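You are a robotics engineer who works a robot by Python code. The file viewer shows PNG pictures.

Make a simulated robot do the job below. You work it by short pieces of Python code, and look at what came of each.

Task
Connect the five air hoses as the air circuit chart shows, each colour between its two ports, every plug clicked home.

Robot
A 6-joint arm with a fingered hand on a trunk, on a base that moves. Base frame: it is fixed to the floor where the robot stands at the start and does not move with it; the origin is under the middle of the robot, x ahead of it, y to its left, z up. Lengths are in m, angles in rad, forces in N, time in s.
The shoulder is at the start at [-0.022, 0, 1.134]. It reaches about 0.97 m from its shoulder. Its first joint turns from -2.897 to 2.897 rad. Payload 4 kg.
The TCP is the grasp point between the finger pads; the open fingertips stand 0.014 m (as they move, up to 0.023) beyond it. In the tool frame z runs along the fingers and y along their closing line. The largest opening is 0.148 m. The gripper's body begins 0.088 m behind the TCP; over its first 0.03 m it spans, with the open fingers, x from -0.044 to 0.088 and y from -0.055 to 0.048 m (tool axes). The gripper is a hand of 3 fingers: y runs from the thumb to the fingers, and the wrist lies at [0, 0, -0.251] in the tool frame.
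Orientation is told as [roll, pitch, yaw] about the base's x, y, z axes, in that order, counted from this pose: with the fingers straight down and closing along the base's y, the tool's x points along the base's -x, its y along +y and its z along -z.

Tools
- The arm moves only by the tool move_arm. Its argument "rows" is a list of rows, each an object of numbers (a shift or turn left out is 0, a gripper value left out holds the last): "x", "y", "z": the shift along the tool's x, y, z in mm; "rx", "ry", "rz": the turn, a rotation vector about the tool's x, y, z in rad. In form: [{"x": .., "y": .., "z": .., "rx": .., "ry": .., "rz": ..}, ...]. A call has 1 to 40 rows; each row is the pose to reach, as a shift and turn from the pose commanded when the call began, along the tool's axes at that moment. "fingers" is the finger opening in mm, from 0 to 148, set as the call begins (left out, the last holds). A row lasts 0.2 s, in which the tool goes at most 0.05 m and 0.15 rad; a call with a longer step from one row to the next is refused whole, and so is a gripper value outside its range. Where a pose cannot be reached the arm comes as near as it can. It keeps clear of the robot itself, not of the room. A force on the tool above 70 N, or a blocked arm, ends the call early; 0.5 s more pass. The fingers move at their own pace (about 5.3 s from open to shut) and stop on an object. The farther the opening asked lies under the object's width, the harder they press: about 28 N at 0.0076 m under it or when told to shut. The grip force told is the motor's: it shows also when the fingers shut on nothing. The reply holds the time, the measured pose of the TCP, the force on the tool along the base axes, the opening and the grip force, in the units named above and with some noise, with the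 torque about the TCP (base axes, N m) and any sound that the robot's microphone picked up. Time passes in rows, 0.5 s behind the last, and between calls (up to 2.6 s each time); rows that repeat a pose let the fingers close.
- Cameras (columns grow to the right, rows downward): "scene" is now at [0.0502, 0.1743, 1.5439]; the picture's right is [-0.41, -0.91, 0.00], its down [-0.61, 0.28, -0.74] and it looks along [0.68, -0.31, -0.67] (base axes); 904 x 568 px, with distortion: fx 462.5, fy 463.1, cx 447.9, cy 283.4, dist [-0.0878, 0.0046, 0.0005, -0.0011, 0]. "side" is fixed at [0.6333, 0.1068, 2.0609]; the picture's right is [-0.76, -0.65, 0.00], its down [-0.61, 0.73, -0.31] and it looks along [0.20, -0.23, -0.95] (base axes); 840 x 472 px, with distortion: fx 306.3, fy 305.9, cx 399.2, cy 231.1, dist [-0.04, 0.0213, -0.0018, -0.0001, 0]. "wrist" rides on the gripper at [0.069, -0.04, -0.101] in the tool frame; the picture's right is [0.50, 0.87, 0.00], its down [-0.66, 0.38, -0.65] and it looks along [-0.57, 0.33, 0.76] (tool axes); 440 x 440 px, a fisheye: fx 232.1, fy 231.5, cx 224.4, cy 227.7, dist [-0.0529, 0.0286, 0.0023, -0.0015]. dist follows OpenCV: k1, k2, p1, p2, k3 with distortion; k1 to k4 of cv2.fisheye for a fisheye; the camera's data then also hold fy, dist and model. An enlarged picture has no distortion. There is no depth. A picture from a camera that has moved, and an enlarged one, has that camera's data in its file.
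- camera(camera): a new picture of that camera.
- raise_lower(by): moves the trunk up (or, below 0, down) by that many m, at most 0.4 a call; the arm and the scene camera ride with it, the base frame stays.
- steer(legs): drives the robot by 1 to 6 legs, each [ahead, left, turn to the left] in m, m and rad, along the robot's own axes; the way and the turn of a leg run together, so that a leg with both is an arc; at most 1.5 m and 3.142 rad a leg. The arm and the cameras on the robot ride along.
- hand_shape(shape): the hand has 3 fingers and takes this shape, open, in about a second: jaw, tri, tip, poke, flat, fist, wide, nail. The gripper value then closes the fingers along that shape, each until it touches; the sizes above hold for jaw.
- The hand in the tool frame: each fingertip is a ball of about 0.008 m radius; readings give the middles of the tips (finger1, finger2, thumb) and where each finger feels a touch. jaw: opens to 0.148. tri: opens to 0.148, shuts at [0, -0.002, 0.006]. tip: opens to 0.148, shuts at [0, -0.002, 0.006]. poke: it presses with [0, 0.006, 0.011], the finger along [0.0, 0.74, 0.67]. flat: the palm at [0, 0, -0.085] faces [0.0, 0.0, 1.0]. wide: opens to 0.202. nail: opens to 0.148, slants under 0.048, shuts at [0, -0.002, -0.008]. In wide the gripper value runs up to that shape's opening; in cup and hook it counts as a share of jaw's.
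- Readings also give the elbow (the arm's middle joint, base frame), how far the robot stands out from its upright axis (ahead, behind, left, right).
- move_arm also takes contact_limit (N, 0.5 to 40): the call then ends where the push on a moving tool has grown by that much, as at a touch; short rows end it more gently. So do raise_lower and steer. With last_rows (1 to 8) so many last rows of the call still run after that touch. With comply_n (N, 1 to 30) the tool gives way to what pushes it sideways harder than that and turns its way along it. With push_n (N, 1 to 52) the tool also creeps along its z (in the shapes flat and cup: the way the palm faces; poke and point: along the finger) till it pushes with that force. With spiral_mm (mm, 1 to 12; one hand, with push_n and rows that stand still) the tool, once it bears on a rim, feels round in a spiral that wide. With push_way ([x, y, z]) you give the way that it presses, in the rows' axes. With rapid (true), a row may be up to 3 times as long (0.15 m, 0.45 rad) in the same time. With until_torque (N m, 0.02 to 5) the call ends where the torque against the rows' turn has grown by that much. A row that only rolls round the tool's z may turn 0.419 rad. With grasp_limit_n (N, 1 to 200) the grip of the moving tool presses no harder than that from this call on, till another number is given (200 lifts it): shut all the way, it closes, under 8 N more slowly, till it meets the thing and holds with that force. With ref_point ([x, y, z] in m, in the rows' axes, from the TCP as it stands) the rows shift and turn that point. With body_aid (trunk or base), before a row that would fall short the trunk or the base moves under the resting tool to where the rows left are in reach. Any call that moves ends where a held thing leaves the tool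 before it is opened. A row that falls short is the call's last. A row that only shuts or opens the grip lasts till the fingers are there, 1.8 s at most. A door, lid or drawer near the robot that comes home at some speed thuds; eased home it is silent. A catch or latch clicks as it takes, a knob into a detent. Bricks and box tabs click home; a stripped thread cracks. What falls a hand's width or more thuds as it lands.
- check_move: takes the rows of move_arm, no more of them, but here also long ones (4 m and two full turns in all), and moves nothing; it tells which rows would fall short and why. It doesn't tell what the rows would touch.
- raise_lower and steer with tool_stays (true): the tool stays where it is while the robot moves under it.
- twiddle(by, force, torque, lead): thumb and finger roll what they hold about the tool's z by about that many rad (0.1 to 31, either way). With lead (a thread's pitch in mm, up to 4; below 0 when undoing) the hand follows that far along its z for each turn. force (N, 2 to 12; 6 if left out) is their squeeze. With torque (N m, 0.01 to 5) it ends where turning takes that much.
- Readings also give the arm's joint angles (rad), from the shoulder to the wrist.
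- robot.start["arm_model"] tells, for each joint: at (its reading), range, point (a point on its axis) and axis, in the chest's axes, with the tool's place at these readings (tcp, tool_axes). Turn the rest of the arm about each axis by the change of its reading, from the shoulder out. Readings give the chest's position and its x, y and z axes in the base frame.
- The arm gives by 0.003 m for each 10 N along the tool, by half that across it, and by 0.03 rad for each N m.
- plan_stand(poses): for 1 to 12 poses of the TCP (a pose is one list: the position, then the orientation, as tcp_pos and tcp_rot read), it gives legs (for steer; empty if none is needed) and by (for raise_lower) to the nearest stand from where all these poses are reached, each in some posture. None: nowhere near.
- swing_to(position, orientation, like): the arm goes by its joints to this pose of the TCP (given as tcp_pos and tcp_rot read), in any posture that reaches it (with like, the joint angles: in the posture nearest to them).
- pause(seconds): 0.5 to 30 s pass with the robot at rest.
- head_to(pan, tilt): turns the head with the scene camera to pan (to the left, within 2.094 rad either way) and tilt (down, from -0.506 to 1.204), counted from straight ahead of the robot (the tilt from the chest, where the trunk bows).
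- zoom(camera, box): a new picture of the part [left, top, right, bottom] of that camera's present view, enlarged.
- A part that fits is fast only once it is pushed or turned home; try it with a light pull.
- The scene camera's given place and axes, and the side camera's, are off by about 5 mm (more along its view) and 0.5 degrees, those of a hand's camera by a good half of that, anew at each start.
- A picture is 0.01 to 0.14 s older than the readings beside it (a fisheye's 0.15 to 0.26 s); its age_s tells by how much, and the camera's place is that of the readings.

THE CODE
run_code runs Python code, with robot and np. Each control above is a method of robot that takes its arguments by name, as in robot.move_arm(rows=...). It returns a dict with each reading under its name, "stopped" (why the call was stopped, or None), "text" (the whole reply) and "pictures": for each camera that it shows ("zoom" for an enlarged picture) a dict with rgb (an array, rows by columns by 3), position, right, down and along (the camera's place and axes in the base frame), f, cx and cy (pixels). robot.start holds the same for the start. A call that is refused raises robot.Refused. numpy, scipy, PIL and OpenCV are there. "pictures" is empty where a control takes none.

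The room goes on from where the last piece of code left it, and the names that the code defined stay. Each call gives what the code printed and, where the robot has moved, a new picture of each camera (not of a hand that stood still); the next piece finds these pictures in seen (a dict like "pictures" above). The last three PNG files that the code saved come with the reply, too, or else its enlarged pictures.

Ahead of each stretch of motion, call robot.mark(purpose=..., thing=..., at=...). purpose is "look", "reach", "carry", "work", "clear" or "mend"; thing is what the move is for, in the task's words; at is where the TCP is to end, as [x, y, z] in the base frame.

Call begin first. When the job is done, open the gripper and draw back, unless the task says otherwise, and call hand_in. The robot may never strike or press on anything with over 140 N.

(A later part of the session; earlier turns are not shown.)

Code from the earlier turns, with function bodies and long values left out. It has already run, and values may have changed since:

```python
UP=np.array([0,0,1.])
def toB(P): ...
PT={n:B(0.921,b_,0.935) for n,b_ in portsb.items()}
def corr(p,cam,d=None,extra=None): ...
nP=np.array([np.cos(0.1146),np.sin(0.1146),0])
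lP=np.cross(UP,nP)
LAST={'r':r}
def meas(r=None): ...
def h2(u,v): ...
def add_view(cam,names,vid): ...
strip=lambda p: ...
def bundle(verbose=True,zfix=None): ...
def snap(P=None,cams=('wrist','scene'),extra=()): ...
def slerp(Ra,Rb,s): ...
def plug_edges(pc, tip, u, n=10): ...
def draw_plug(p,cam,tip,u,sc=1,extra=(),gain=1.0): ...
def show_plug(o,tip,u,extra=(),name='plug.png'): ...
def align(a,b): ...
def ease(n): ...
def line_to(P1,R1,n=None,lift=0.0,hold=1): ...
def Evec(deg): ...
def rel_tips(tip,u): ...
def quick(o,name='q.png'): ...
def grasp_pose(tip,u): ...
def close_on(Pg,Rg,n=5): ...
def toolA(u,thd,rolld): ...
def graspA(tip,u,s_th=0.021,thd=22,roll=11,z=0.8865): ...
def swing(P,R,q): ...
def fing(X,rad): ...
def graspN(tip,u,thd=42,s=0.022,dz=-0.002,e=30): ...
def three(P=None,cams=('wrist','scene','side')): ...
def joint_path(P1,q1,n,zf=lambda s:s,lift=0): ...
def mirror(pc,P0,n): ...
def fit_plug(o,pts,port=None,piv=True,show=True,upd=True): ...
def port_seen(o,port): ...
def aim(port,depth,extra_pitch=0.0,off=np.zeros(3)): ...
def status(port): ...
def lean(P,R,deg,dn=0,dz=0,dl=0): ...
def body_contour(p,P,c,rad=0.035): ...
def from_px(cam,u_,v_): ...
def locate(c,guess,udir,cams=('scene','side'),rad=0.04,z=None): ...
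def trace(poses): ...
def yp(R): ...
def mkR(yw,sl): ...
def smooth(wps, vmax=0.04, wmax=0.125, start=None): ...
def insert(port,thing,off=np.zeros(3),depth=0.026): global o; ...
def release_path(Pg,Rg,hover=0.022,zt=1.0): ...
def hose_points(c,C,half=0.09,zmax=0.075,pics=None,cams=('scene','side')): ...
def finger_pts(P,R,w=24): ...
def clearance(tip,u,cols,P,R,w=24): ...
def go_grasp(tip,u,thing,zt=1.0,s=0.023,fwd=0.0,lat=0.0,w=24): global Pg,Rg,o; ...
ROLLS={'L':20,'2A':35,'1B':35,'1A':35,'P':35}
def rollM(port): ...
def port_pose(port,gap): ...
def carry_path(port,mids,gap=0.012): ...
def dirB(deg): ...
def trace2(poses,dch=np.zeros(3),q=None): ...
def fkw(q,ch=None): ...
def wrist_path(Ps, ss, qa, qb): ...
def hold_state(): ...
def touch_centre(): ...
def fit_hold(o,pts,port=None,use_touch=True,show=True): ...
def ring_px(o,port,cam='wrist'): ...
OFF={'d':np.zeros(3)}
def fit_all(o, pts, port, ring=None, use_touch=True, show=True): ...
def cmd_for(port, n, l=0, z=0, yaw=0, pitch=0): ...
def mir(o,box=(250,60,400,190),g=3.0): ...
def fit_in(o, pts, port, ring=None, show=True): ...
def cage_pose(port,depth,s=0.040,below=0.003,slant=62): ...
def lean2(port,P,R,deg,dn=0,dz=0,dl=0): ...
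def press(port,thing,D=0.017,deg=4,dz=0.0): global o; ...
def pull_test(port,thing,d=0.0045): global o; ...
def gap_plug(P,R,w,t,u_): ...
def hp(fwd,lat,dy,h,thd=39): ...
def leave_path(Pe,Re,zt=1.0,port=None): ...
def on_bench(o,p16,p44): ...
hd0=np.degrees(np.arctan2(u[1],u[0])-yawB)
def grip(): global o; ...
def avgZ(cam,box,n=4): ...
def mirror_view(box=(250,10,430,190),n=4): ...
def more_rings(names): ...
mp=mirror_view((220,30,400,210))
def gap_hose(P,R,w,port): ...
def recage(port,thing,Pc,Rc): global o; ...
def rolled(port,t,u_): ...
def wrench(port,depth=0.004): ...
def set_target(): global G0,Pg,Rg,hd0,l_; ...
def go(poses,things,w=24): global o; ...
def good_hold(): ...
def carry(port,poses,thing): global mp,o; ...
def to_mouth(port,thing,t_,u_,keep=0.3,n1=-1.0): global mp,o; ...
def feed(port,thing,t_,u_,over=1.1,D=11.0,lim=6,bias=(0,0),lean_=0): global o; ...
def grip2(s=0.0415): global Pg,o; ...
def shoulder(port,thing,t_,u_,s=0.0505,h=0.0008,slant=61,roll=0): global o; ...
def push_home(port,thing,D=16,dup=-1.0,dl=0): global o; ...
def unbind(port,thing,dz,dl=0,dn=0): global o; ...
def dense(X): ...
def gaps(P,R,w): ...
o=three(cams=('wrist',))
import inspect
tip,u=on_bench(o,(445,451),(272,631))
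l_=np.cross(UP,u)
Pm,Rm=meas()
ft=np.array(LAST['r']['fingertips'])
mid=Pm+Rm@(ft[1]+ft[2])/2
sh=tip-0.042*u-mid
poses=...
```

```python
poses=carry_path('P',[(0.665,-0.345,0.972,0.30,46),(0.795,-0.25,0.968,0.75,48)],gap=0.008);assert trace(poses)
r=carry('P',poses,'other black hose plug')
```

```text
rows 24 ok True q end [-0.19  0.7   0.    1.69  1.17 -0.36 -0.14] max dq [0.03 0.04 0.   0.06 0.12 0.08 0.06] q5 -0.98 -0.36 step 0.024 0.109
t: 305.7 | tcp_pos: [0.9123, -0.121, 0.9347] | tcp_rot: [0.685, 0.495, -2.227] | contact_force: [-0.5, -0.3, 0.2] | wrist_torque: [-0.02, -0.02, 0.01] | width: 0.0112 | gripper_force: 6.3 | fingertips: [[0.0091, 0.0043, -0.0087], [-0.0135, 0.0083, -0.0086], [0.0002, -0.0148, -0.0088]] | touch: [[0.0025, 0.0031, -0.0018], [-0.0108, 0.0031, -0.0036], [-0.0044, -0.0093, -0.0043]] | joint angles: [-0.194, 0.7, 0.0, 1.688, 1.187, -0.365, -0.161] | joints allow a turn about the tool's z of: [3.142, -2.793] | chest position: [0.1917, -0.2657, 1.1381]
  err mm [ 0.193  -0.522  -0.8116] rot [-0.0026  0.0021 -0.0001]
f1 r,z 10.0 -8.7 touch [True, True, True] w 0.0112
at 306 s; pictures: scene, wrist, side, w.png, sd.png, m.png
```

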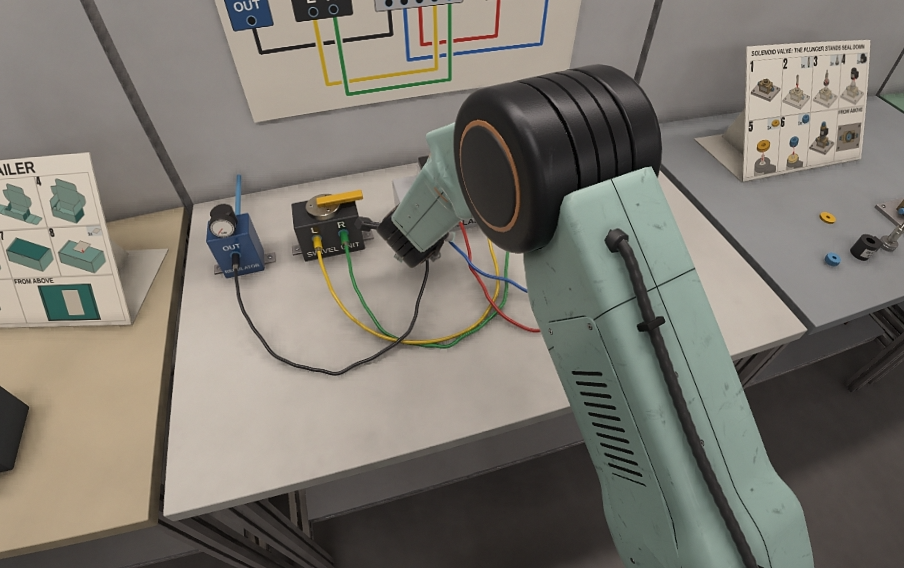

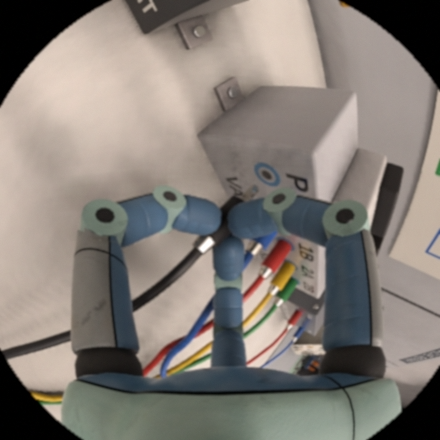

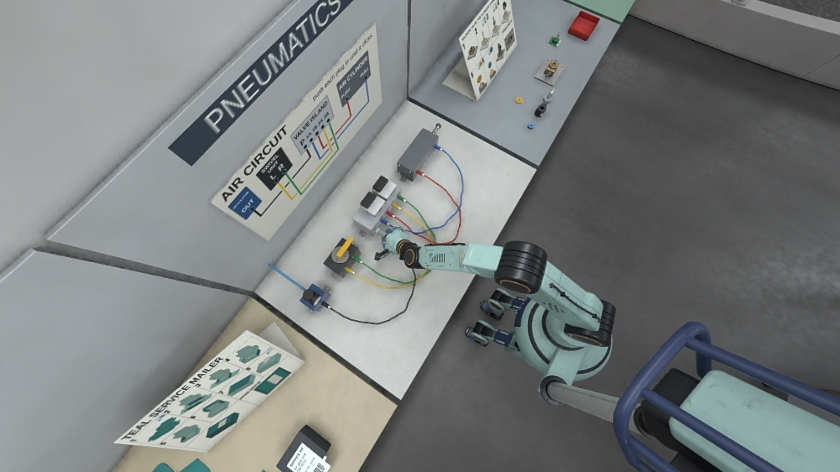

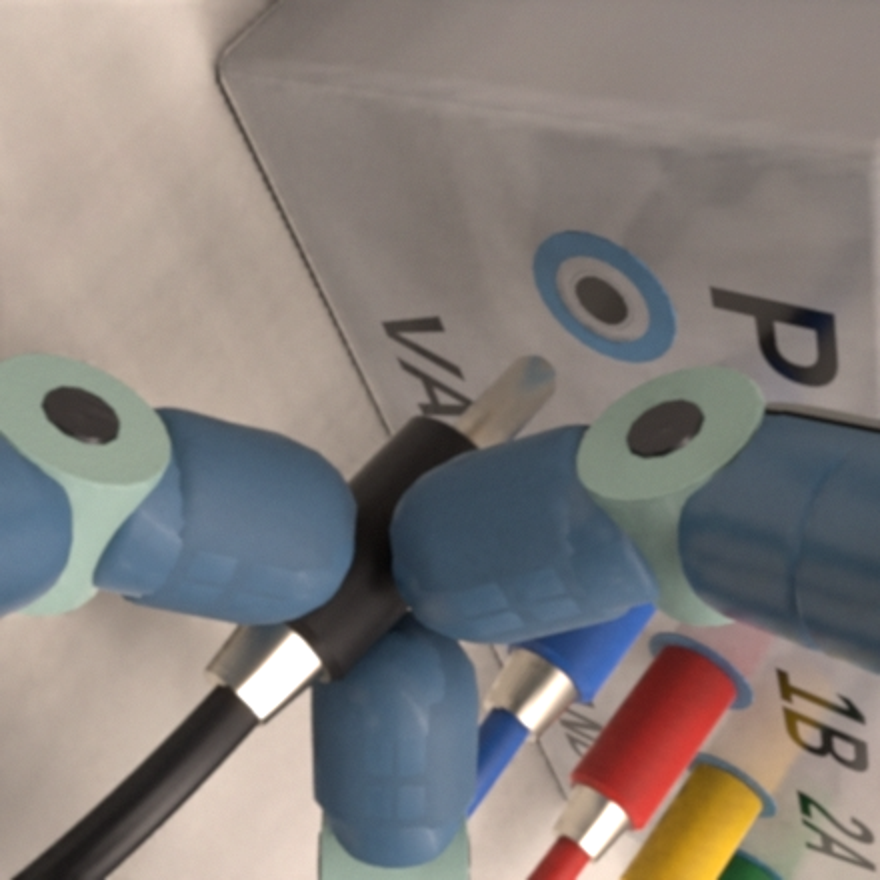

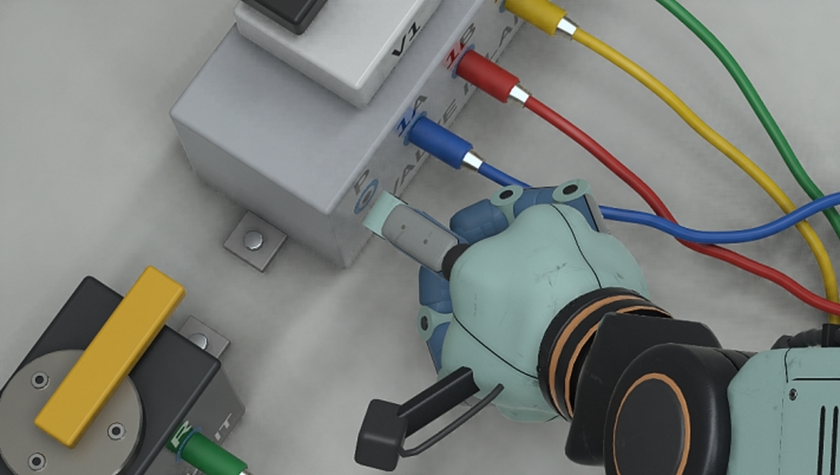

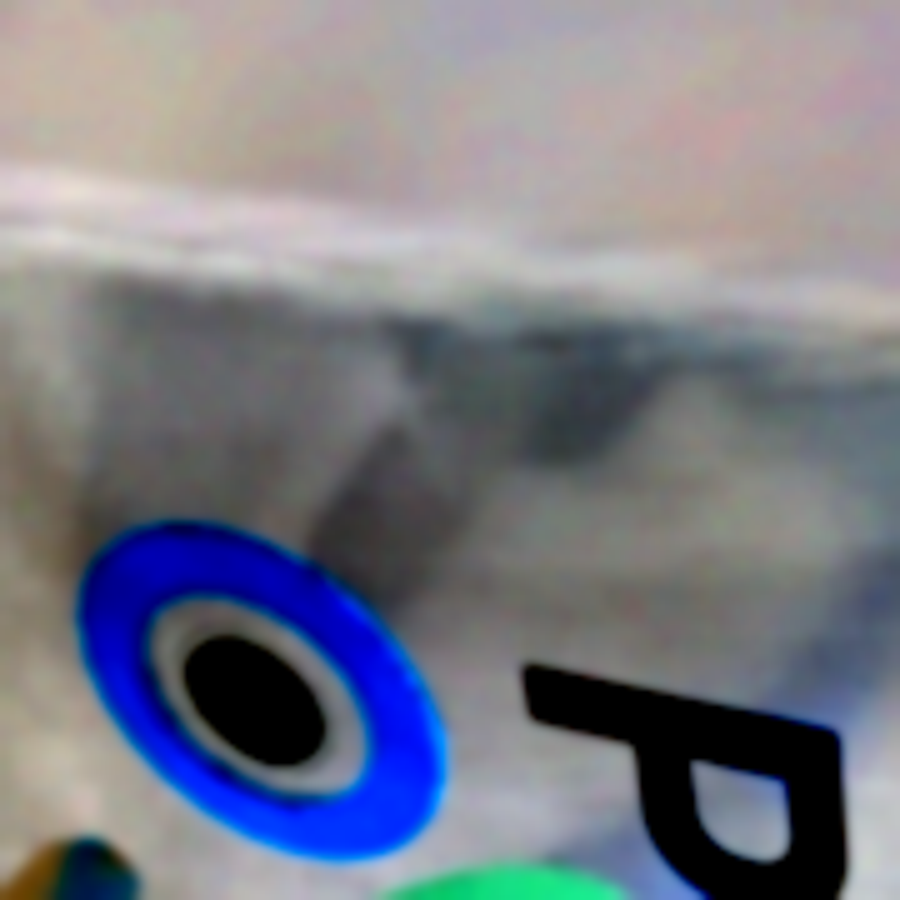

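```python
t_,u_=fit_all(o,{'wrist':{0:(545,363),52:(235,696)}},'P',ring=mp(258,696))
t_,u_=fit_all(o,{'wrist':{0:(545,363),52:(235,696)},'mirror':{16:mp(352,578)}},'P',ring=mp(258,696))
```

```text
cost 4.2 sd [ 0.8  0.8  0.7 15.3 14.   0.8  0.7  0.6] ring [603. 298.] hand off [ 0.2  3.3 -1.1] | tool [14.4 11.7 20.7] from z 46.1 az 33.0
tip-port (n,l,z) mm [-11.1  -0.3  -0.6] yaw,pitch deg [-2.1  1.9]
f1 [-26.4   6.4  14.3] [-26.1   2.    5.8]
f2 [-38.4 -11.3   6.1] [-35.4  -6.4   1. ]
th [-39.4  14.8  -0.1] [-36.9   7.   -2.3]
cost 71.4 sd [ 0.3  0.5  0.4 16.  14.7  0.4  0.4  0.4] ring [603. 298.] hand off [ 6.7 -3.4 -6.5] | tool [13.4 12.5 22.4] from z 47.7 az 31.6
tip-port (n,l,z) mm [-3.6 -8.6 -7.2] yaw,pitch deg [-0.8  3.2]
f1 [-26.9   8.6  16.1] [-26.8   4.1   7.6]
f2 [-39.5  -8.9   8.3] [-36.4  -4.1   3.1]
th [-39.9  17.2   2.1] [-37.7   9.4  -0.3]
at 306 s; pictures: plug.png
```

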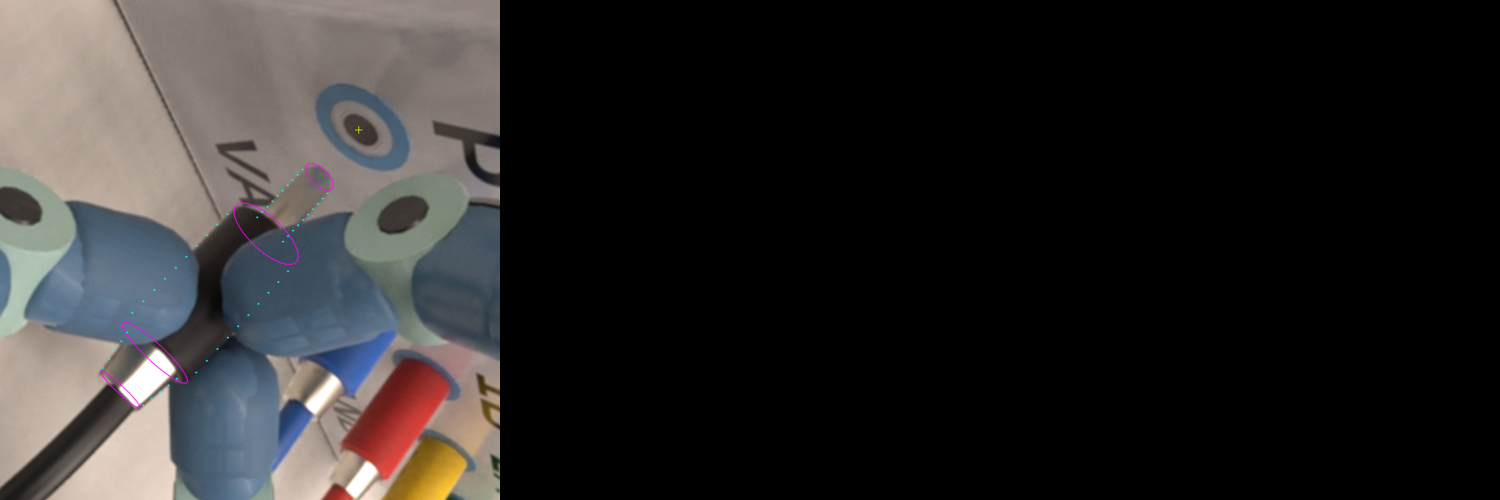

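```python
pw=corr(o['wrist'],'wrist')
xr=[(pw,PT['1A']-0.036*nP,np.array(h2(508,720))),(pw,PT['1B']-0.036*nP,np.array(h2(575,846)))]
t_,u_=fit_all(o,{'wrist':{0:(545,363),52:(235,696)}},'P',ring=mp(258,696),xr=xr)
print(OFF['d'])
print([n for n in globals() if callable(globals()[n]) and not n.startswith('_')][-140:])
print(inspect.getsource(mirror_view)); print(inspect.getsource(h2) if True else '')
```

```text
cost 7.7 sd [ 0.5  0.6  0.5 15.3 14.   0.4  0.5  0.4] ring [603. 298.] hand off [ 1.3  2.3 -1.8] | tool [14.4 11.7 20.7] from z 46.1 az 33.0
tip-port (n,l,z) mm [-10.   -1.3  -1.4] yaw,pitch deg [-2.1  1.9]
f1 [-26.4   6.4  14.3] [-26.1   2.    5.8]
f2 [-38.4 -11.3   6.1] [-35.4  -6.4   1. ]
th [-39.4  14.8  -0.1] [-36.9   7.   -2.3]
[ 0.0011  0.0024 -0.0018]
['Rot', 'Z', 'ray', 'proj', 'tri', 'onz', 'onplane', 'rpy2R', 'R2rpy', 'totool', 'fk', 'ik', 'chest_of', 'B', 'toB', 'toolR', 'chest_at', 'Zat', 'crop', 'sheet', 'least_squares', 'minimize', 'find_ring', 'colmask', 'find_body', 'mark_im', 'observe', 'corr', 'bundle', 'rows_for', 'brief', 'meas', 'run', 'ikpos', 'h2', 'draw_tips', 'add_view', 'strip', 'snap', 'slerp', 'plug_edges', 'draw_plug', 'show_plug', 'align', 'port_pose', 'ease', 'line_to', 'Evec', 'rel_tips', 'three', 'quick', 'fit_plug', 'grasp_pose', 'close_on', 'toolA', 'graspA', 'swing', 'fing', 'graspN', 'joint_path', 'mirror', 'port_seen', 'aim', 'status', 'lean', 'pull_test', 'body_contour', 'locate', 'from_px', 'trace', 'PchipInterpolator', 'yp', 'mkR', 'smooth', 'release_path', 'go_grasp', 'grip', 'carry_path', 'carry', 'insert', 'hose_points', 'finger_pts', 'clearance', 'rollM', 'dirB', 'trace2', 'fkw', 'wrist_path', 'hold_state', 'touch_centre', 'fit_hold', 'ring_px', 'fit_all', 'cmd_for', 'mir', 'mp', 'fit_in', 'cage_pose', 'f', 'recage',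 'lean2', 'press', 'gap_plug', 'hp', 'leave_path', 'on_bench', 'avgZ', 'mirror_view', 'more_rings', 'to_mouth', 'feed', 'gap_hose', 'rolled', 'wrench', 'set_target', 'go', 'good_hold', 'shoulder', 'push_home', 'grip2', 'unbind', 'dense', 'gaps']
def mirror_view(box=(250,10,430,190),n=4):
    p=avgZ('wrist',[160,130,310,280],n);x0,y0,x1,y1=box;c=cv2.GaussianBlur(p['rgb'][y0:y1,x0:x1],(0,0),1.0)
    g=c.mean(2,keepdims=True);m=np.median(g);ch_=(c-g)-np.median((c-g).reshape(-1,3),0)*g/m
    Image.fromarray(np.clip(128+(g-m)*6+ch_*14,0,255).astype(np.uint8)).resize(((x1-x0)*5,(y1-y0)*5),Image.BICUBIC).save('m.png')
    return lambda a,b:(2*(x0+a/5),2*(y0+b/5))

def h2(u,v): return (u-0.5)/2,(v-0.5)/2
at 306 s; pictures: plug.png
```

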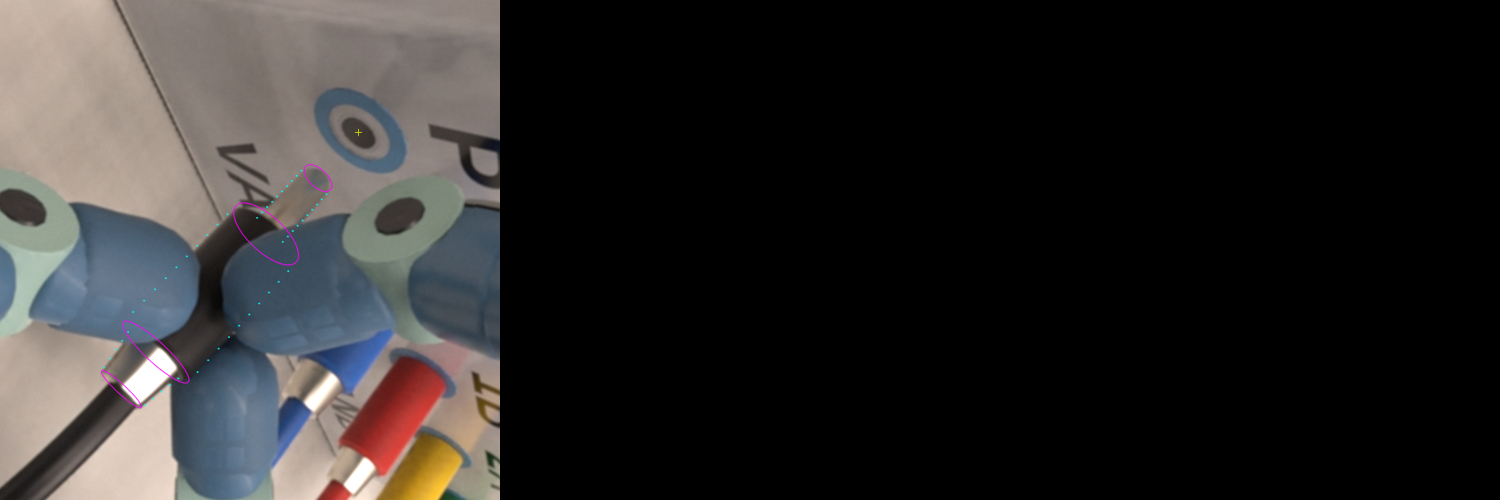

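```python
to_mouth('P','other black hose plug',t_,u_,keep=0.5,n1=-1.3)
```

```text
rows 3 ok True q end [-0.19  0.71  0.    1.65  1.26 -0.33 -0.26] max dq [0.   0.   0.   0.01 0.03 0.01 0.04] q5 -0.35 -0.33 step 0.003 0.008
t: 306.7 | tcp_pos: [0.9209, -0.1194, 0.9355] | tcp_rot: [0.673, 0.487, -2.216] | contact_force: [0.6, 0.4, -0.2] | wrist_torque: [0.01, 0.02, -0.03] | width: 0.0111 | gripper_force: 5.9 | fingertips: [[0.0091, 0.0043, -0.0087], [-0.0135, 0.0083, -0.0086], [0.0004, -0.0143, -0.0088]] | touch: [[0.0043, 0.0028, -0.0003], [-0.0113, 0.0024, -0.0023], [-0.005, -0.0085, -0.0021]] | joint angles: [-0.185, 0.709, 0.0, 1.649, 1.258, -0.332, -0.253] | joints allow a turn about the tool's z of: [3.316, -2.793] | chest position: [0.1919, -0.2656, 1.1381]
  err mm [ 0.2906 -0.7137 -1.8612] rot [-0.0006 -0.0012 -0.002 ]
f1 r,z 10.0 -8.7 touch [True, True, True] w 0.0111
at 307 s; pictures: scene, wrist, side, w.png, sd.png, m.png
```

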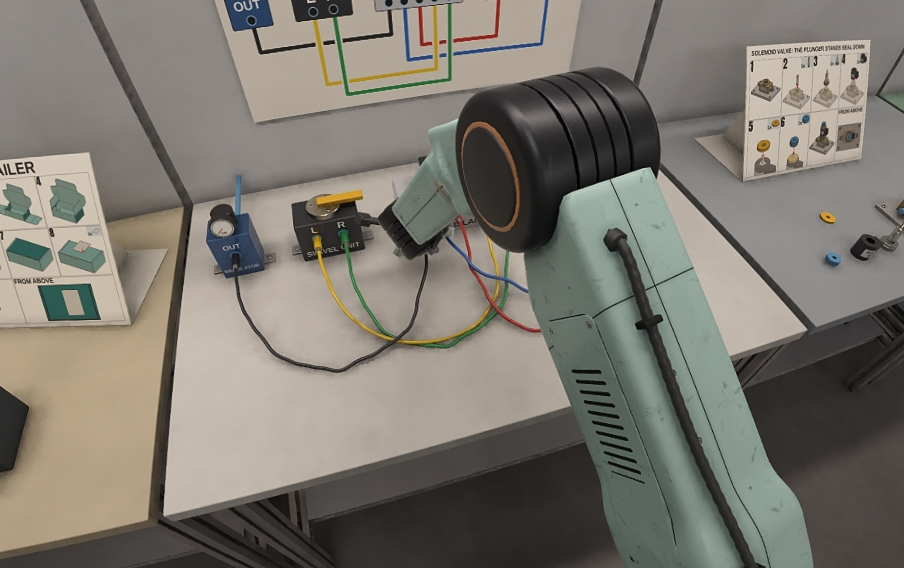

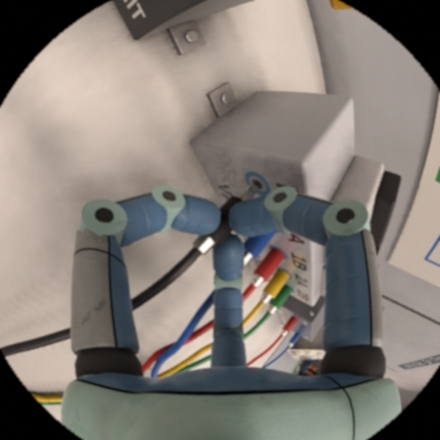

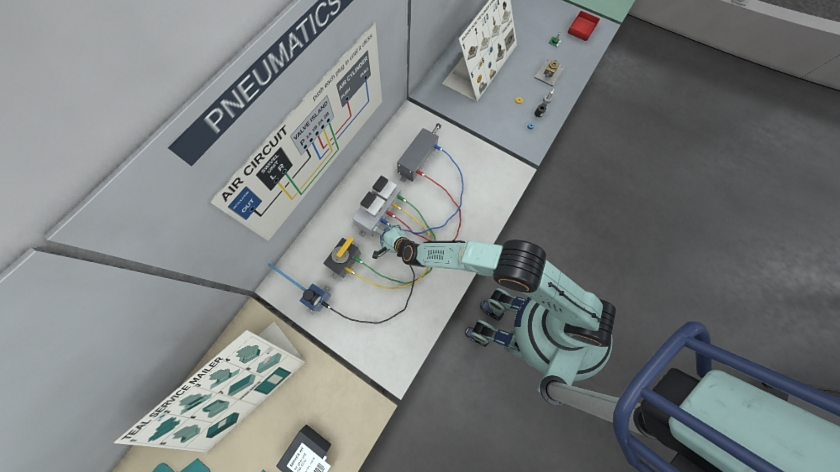

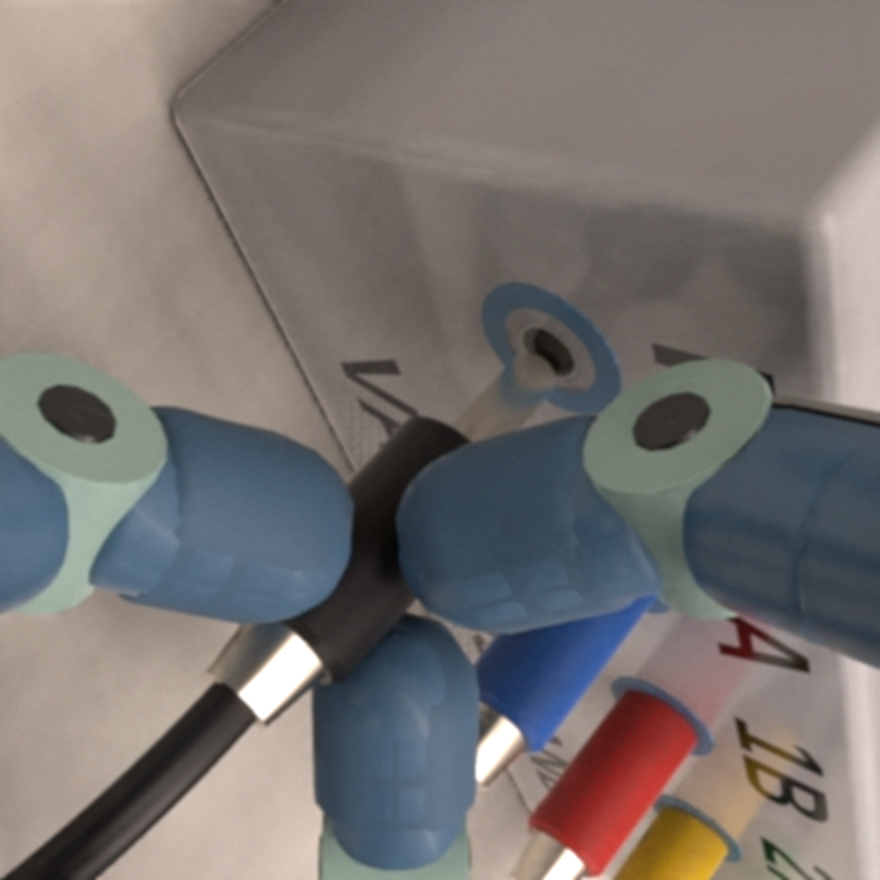

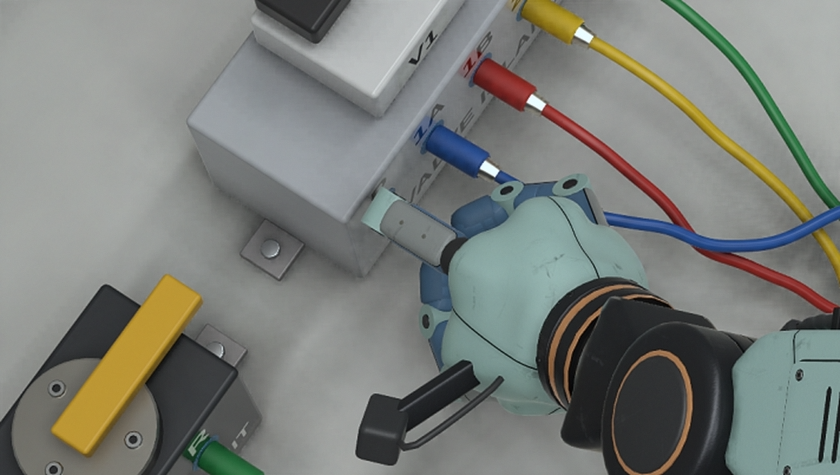

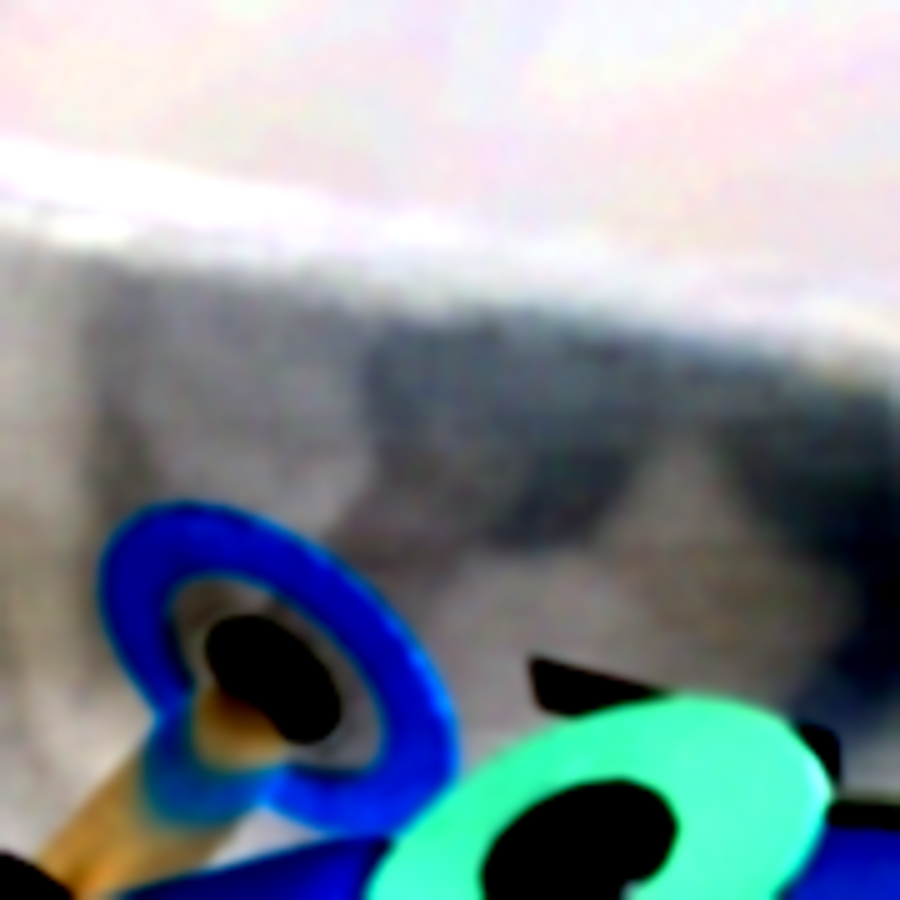

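```python
pw=corr(o['wrist'],'wrist')
xr=[(pw,PT['1B'],np.array(h2(662,717)))]
t_,u_=fit_all(o,{'wrist':{0:(544,363),52:(236,697)}},'P',ring=mp(276,674),xr=xr)
d=t_-PT['P'];print(np.degrees(yp(meas()[1])))
if np.hypot(d@lP,d[2])<0.0022:
    r=feed('P','other black hose plug',t_,u_,lean_=6)
```

```text
cost 1.4 sd [ 0.6  0.7  0.6 14.9 13.7  0.5  0.6  0.5] ring [550. 350.] hand off [-0.4  1.5 -0.9] | tool [15.3 12.  21.8] from z 46.2 az 32.5
tip-port (n,l,z) mm [-1.4 -0.9 -0.1] yaw,pitch deg [-0.8  1.1]
f1 [-27.9   6.4  14.5] [-25.6   3.1   5.6]
f2 [-40.  -11.2   6.3] [-36.6  -6.4  -0.4]
th [-40.5  14.6   0.5] [-36.9   5.8  -3.6]
[-6.5518 46.2871]
t: 308.4 | tcp_pos: [0.9304, -0.1168, 0.9369] | tcp_rot: [0.74, 0.536, -2.138] | contact_force: [-4.2, 1.2, -0.9] | wrist_torque: [-0.02, -0.01, -0.1] | width: 0.0105 | gripper_force: 8.9 | fingertips: [[0.0046, 0.0028, -0.0119], [-0.0128, 0.0081, -0.0082], [-0.0004, -0.0147, -0.0077]] | touch: [[0.0004, 0.0004, -0.0048], [-0.0111, 0.0015, -0.001], [-0.0044, -0.0101, -0.0021]] | joint angles: [-0.175, 0.726, 0.0, 1.669, 0.906, -0.365, 0.061] | joints allow a turn about the tool's z of: [2.967, -2.967] | chest position: [0.1915, -0.2656, 1.1381]
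  err mm [-2.0362  0.0567 -1.8725] rot [-0.0021  0.0044  0.0032]
f1 r,z 5.4 -11.9 touch [True, True, True] w 0.0105
nominal tip-port [8.8 0.4 4.3] force n,l,z [-4.   1.7 -0.9]
at 308 s; pictures: scene, wrist, side, plug.png, w.png, sd.png
```

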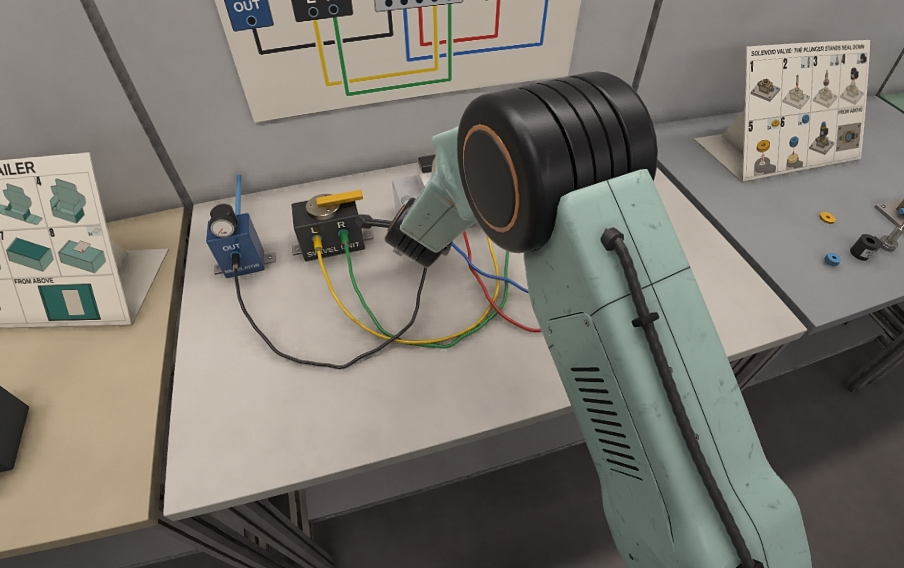

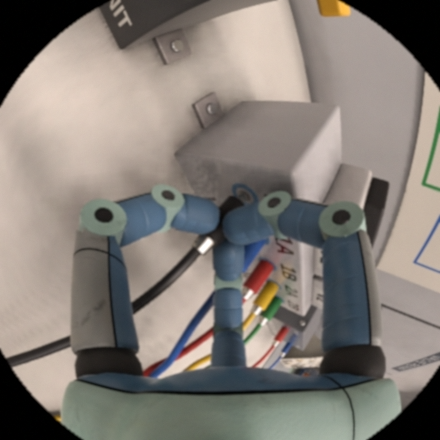

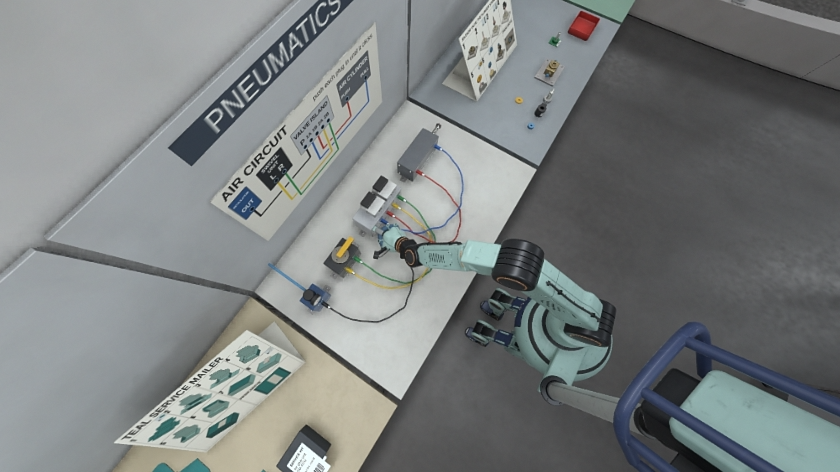

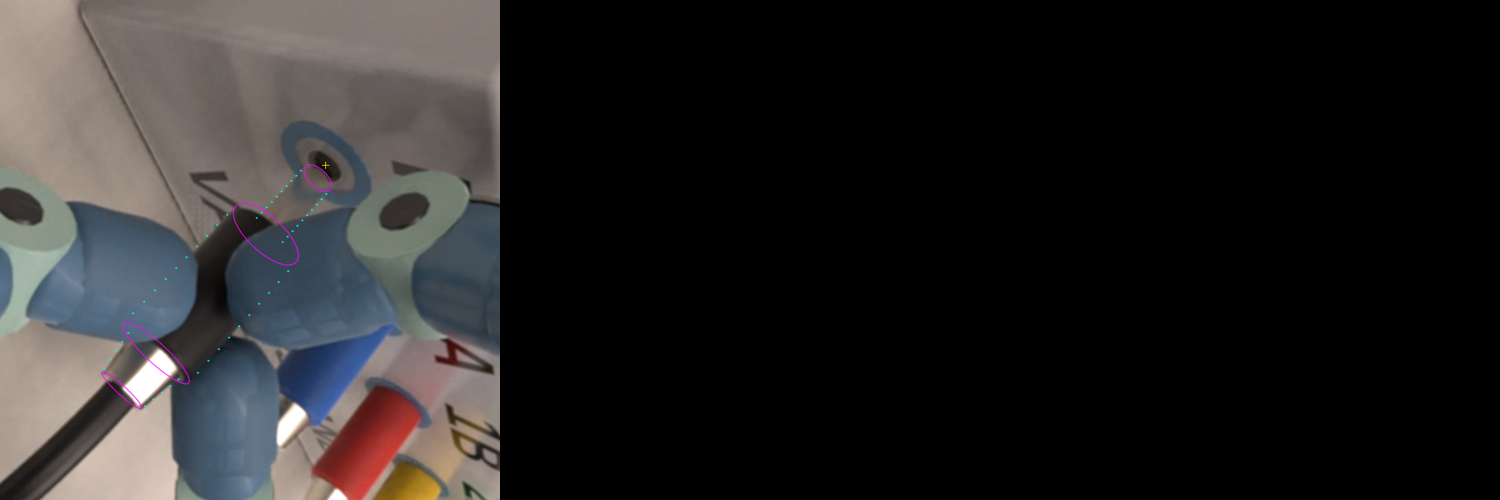

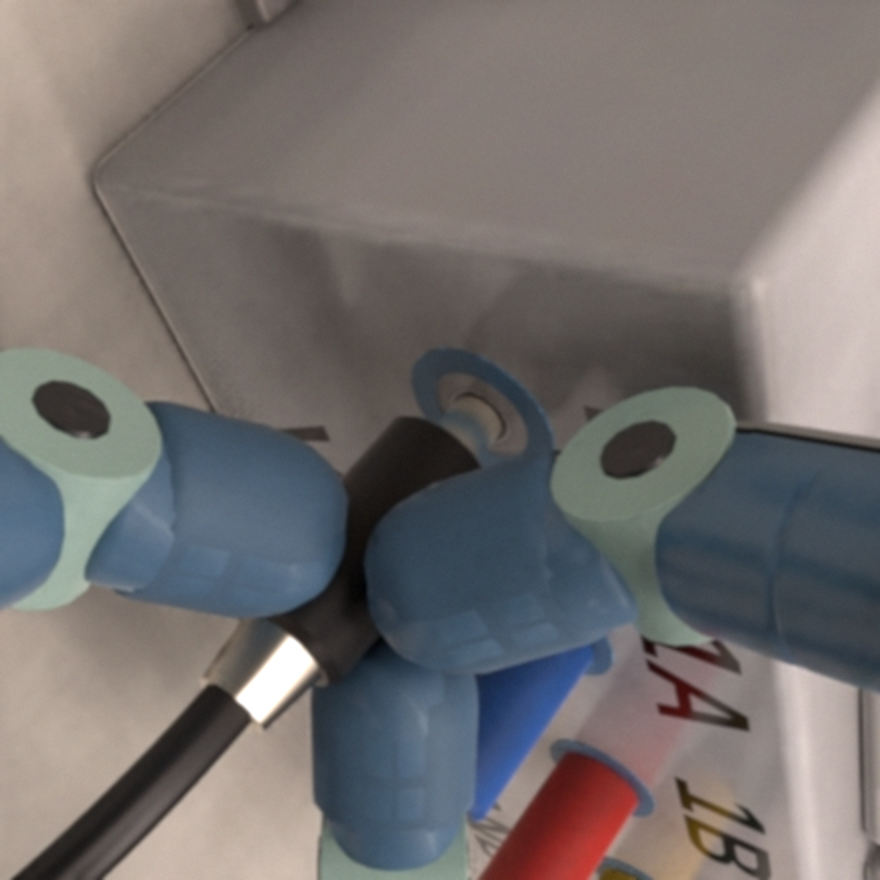

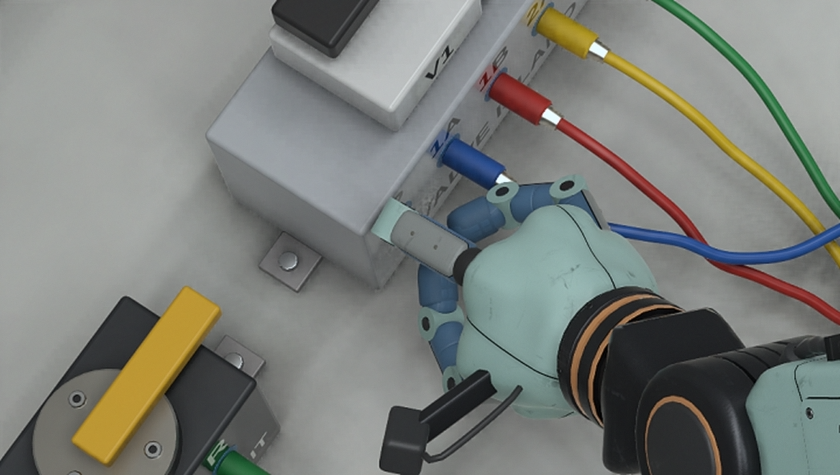

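```python
pw=corr(o['wrist'],'wrist')
xr=[(pw,PT['1B'],np.array(h2(602,779)))]
t_,u_=fit_in(o,{'wrist':{16:(441,455),52:(234,704)}},'P',ring=(481,417),xr=xr)
dep=(t_-PT['P'])@nP;print(dep)
if dep>0.0065:
    shoulder('P','other black hose plug',t_,u_,h=0.001,slant=60,roll=29)
```

```text
cost 9.3 depth mm 8.6 yaw,pitch [0.3 1.5] hand off [ 0.7  0.2 -1.8] from z 41.9 az 33.3
f1 [-33.5   4.9  13.8] [-31.4   2.9   5.7]
f2 [-38.5 -11.1   5.7] [-34.6  -6.1  -1.9]
th [-39.6  13.8  -1.4] [-36.    7.   -4.5]
0.008634223902288773
shift n,l,up [-13.5  -0.4  -0.7]
rows 5 ok True q end [-0.24  0.78  0.    1.77  0.73 -0.75  0.11] max dq [0.02 0.02 0.   0.04 0.06 0.12 0.02] q5 -0.75 -0.38 step 0.005 0.094
t: 309.9 | tcp_pos: [0.9192, -0.1191, 0.9368] | tcp_rot: [1.07, 0.43, -1.955] | contact_force: [0.8, 0.7, 0.6] | wrist_torque: [-0.01, -0.01, 0.04] | width: 0.0194 | gripper_force: 0.1 | fingertips: [[0.015, 0.0083, -0.0082], [-0.0154, 0.0083, -0.0084], [0.0007, -0.0186, -0.0081]] | joint angles: [-0.236, 0.78, 0.0, 1.773, 0.731, -0.75, 0.113] | joints allow a turn about the tool's z of: [2.793, -3.142] | chest position: [0.1917, -0.2657, 1.1381]
  err mm [ 0.0554 -0.2853 -1.4911] rot [ 0.0006  0.0033 -0.0017]
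t: 312.0 | tcp_pos: [0.9197, -0.12, 0.9384] | tcp_rot: [1.073, 0.43, -1.955] | contact_force: [-1.4, 0.8, 1.4] | mean force: [-0.98, -0.08, 0.96] | wrist_torque: [0.0, -0.03, 0.01] | width: 0.008 | gripper_force: 10.0 | fingertips: [[0.006, 0.0043, -0.0085], [-0.0096, 0.0062, -0.0082], [0.0005, -0.014, -0.0083]] | touch: [[0.0025, 0.0003, -0.0024], [-0.0069, -0.0004, -0.0015], [-0.0041, -0.0088, -0.0016]] | joint angles: [-0.236, 0.778, 0.0, 1.773, 0.733, -0.75, 0.112] | joints allow a turn about the tool's z of: [2.793, -3.142] | chest position: [0.1915, -0.2657, 1.1381]
  err mm [ 0.445  -1.2383  0.1089] rot [-0.0005  0.0008 -0.0029]
nominal tip-port [-3.3 -1.   9.2] force n,l,z [-1.  0.  1.]
 rolled f1 [-42.6  -2.3  13.2] [-40.   -0.6   5.8]
 rolled f2 [-48.9 -11.8   2.1] [-43.7  -4.7  -2. ]
 rolled th [-49.7  10.8   1. ] [-44.7   4.   -3.5]
at 312 s; pictures: scene, wrist, side, plug.png, w.png, sd.png
```

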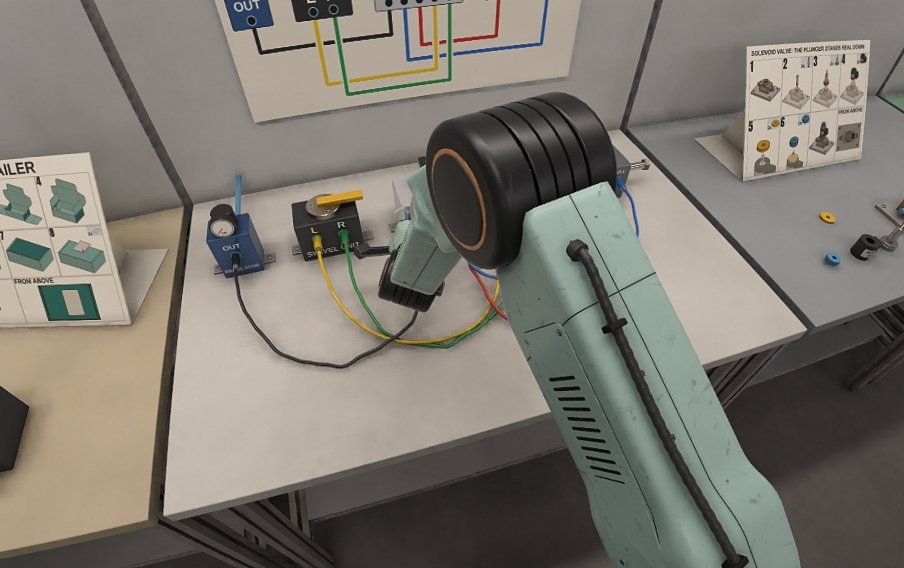

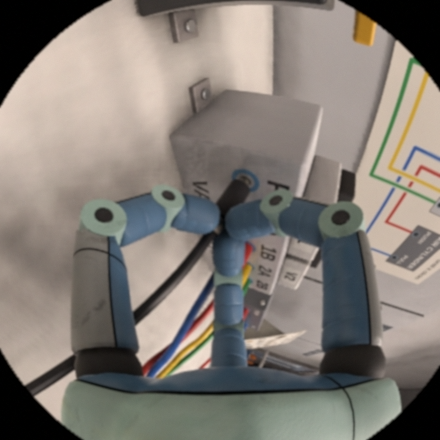

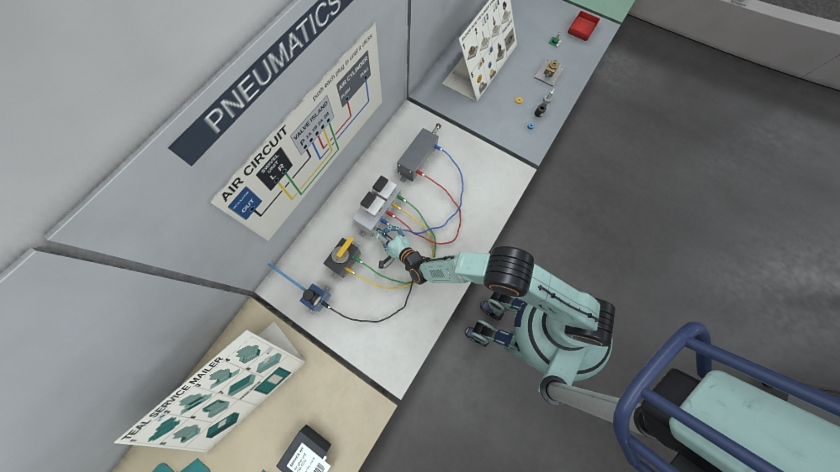

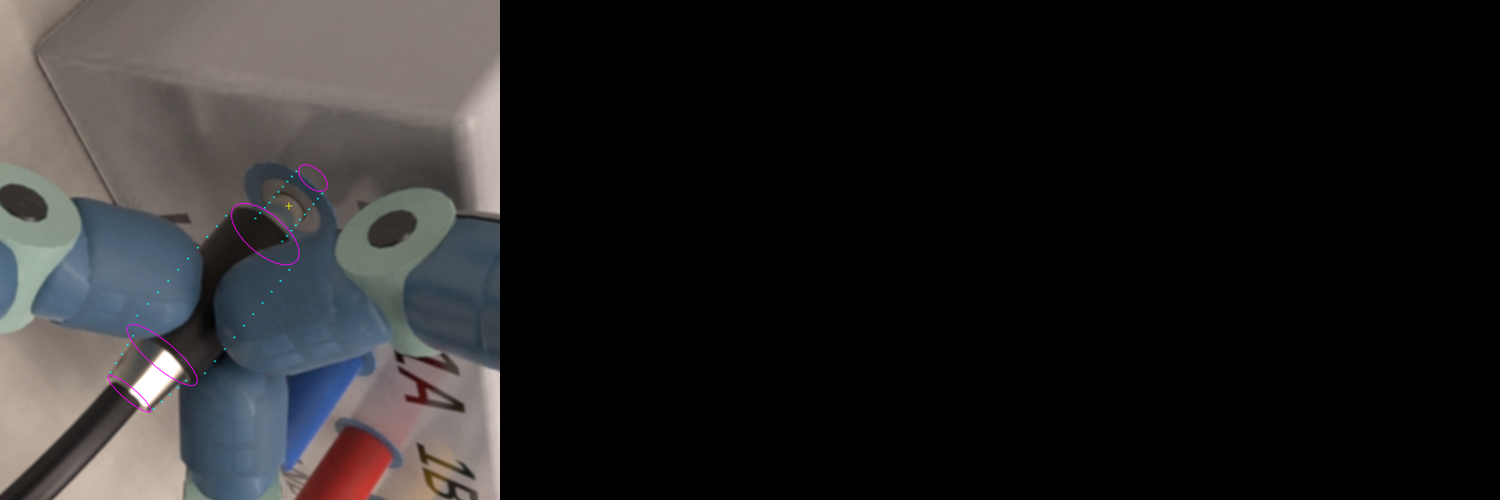

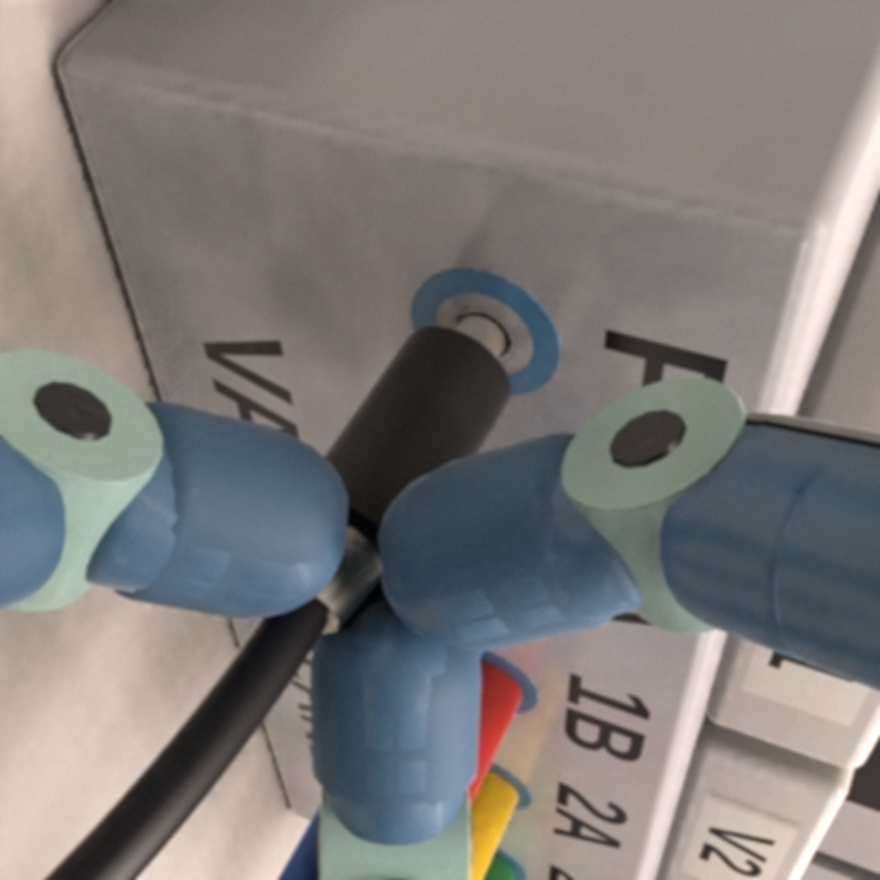

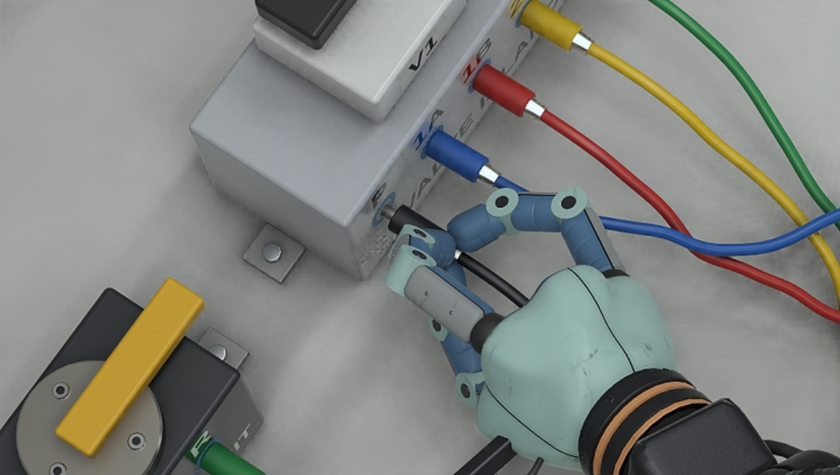

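```python
ok=push_home('P','other black hose plug',dup=0)
print(ok)
```

```text
t: 313.4 | tcp_pos: [0.9272, -0.1198, 0.9391] | tcp_rot: [1.066, 0.427, -1.956] | contact_force: [-19.0, -3.8, 3.0] | wrist_torque: [-0.05, 0.15, -0.01] | width: 0.0106 | gripper_force: 9.7 | fingertips: [[0.0064, 0.0036, -0.0104], [-0.0097, 0.0046, -0.0086], [-0.0004, -0.0144, -0.0084]] | touch: [[0.0022, -0.0009, -0.0027], [-0.007, 0.0004, -0.0022], [-0.0022, -0.0099, -0.0015]] | joint angles: [-0.232, 0.791, 0.0, 1.735, 0.752, -0.724, 0.082] | joints allow a turn about the tool's z of: [2.793, -2.967] | chest position: [0.1897, -0.2674, 1.1364] | heard: snap
  err mm [-8.0841 -1.8597  0.8089] rot [-0.0009  0.0078 -0.001 ]
nominal tip-port [ 4.2 -1.6  9.7] force n,l,z [-19.3  -1.6   3. ]
 rolled f1 [-44.5  -2.2  14.7] [-40.8  -0.4   5.7]
 rolled f2 [-49.7 -11.1   2.1] [-44.   -6.1  -0.9]
 rolled th [-50.2  10.    0.8] [-43.9   5.2  -2.1]
moment about the pin (n,l,z) [-0.03  0.16  0.02]
SNAP True
t: 314.1 | tcp_pos: [0.9237, -0.1197, 0.9375] | tcp_rot: [1.073, 0.431, -1.954] | contact_force: [4.5, 2.0, 3.7] | wrist_torque: [0.01, -0.03, -0.01] | width: 0.008 | gripper_force: 9.4 | fingertips: [[0.0058, 0.0042, -0.0102], [-0.0101, 0.0062, -0.0078], [-0.0001, -0.0142, -0.0079]] | touch: [[0.0023, -0.0007, -0.0035], [-0.0084, -0.0005, -0.0012], [-0.0036, -0.0091, -0.0027]] | joint angles: [-0.234, 0.785, 0.0, 1.754, 0.738, -0.744, 0.105] | joints allow a turn about the tool's z of: [2.793, -3.142] | chest position: [0.1931, -0.2667, 1.138]
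  err mm [ 1.0282 -1.4002 -0.7911] rot [ 0.0005  0.0004 -0.0019]
nominal tip-port [ 0.7 -1.1  8.3] force n,l,z [4.7 1.5 3.7]
True
at 314 s; pictures: scene, wrist, side, w.png, sd.png
```

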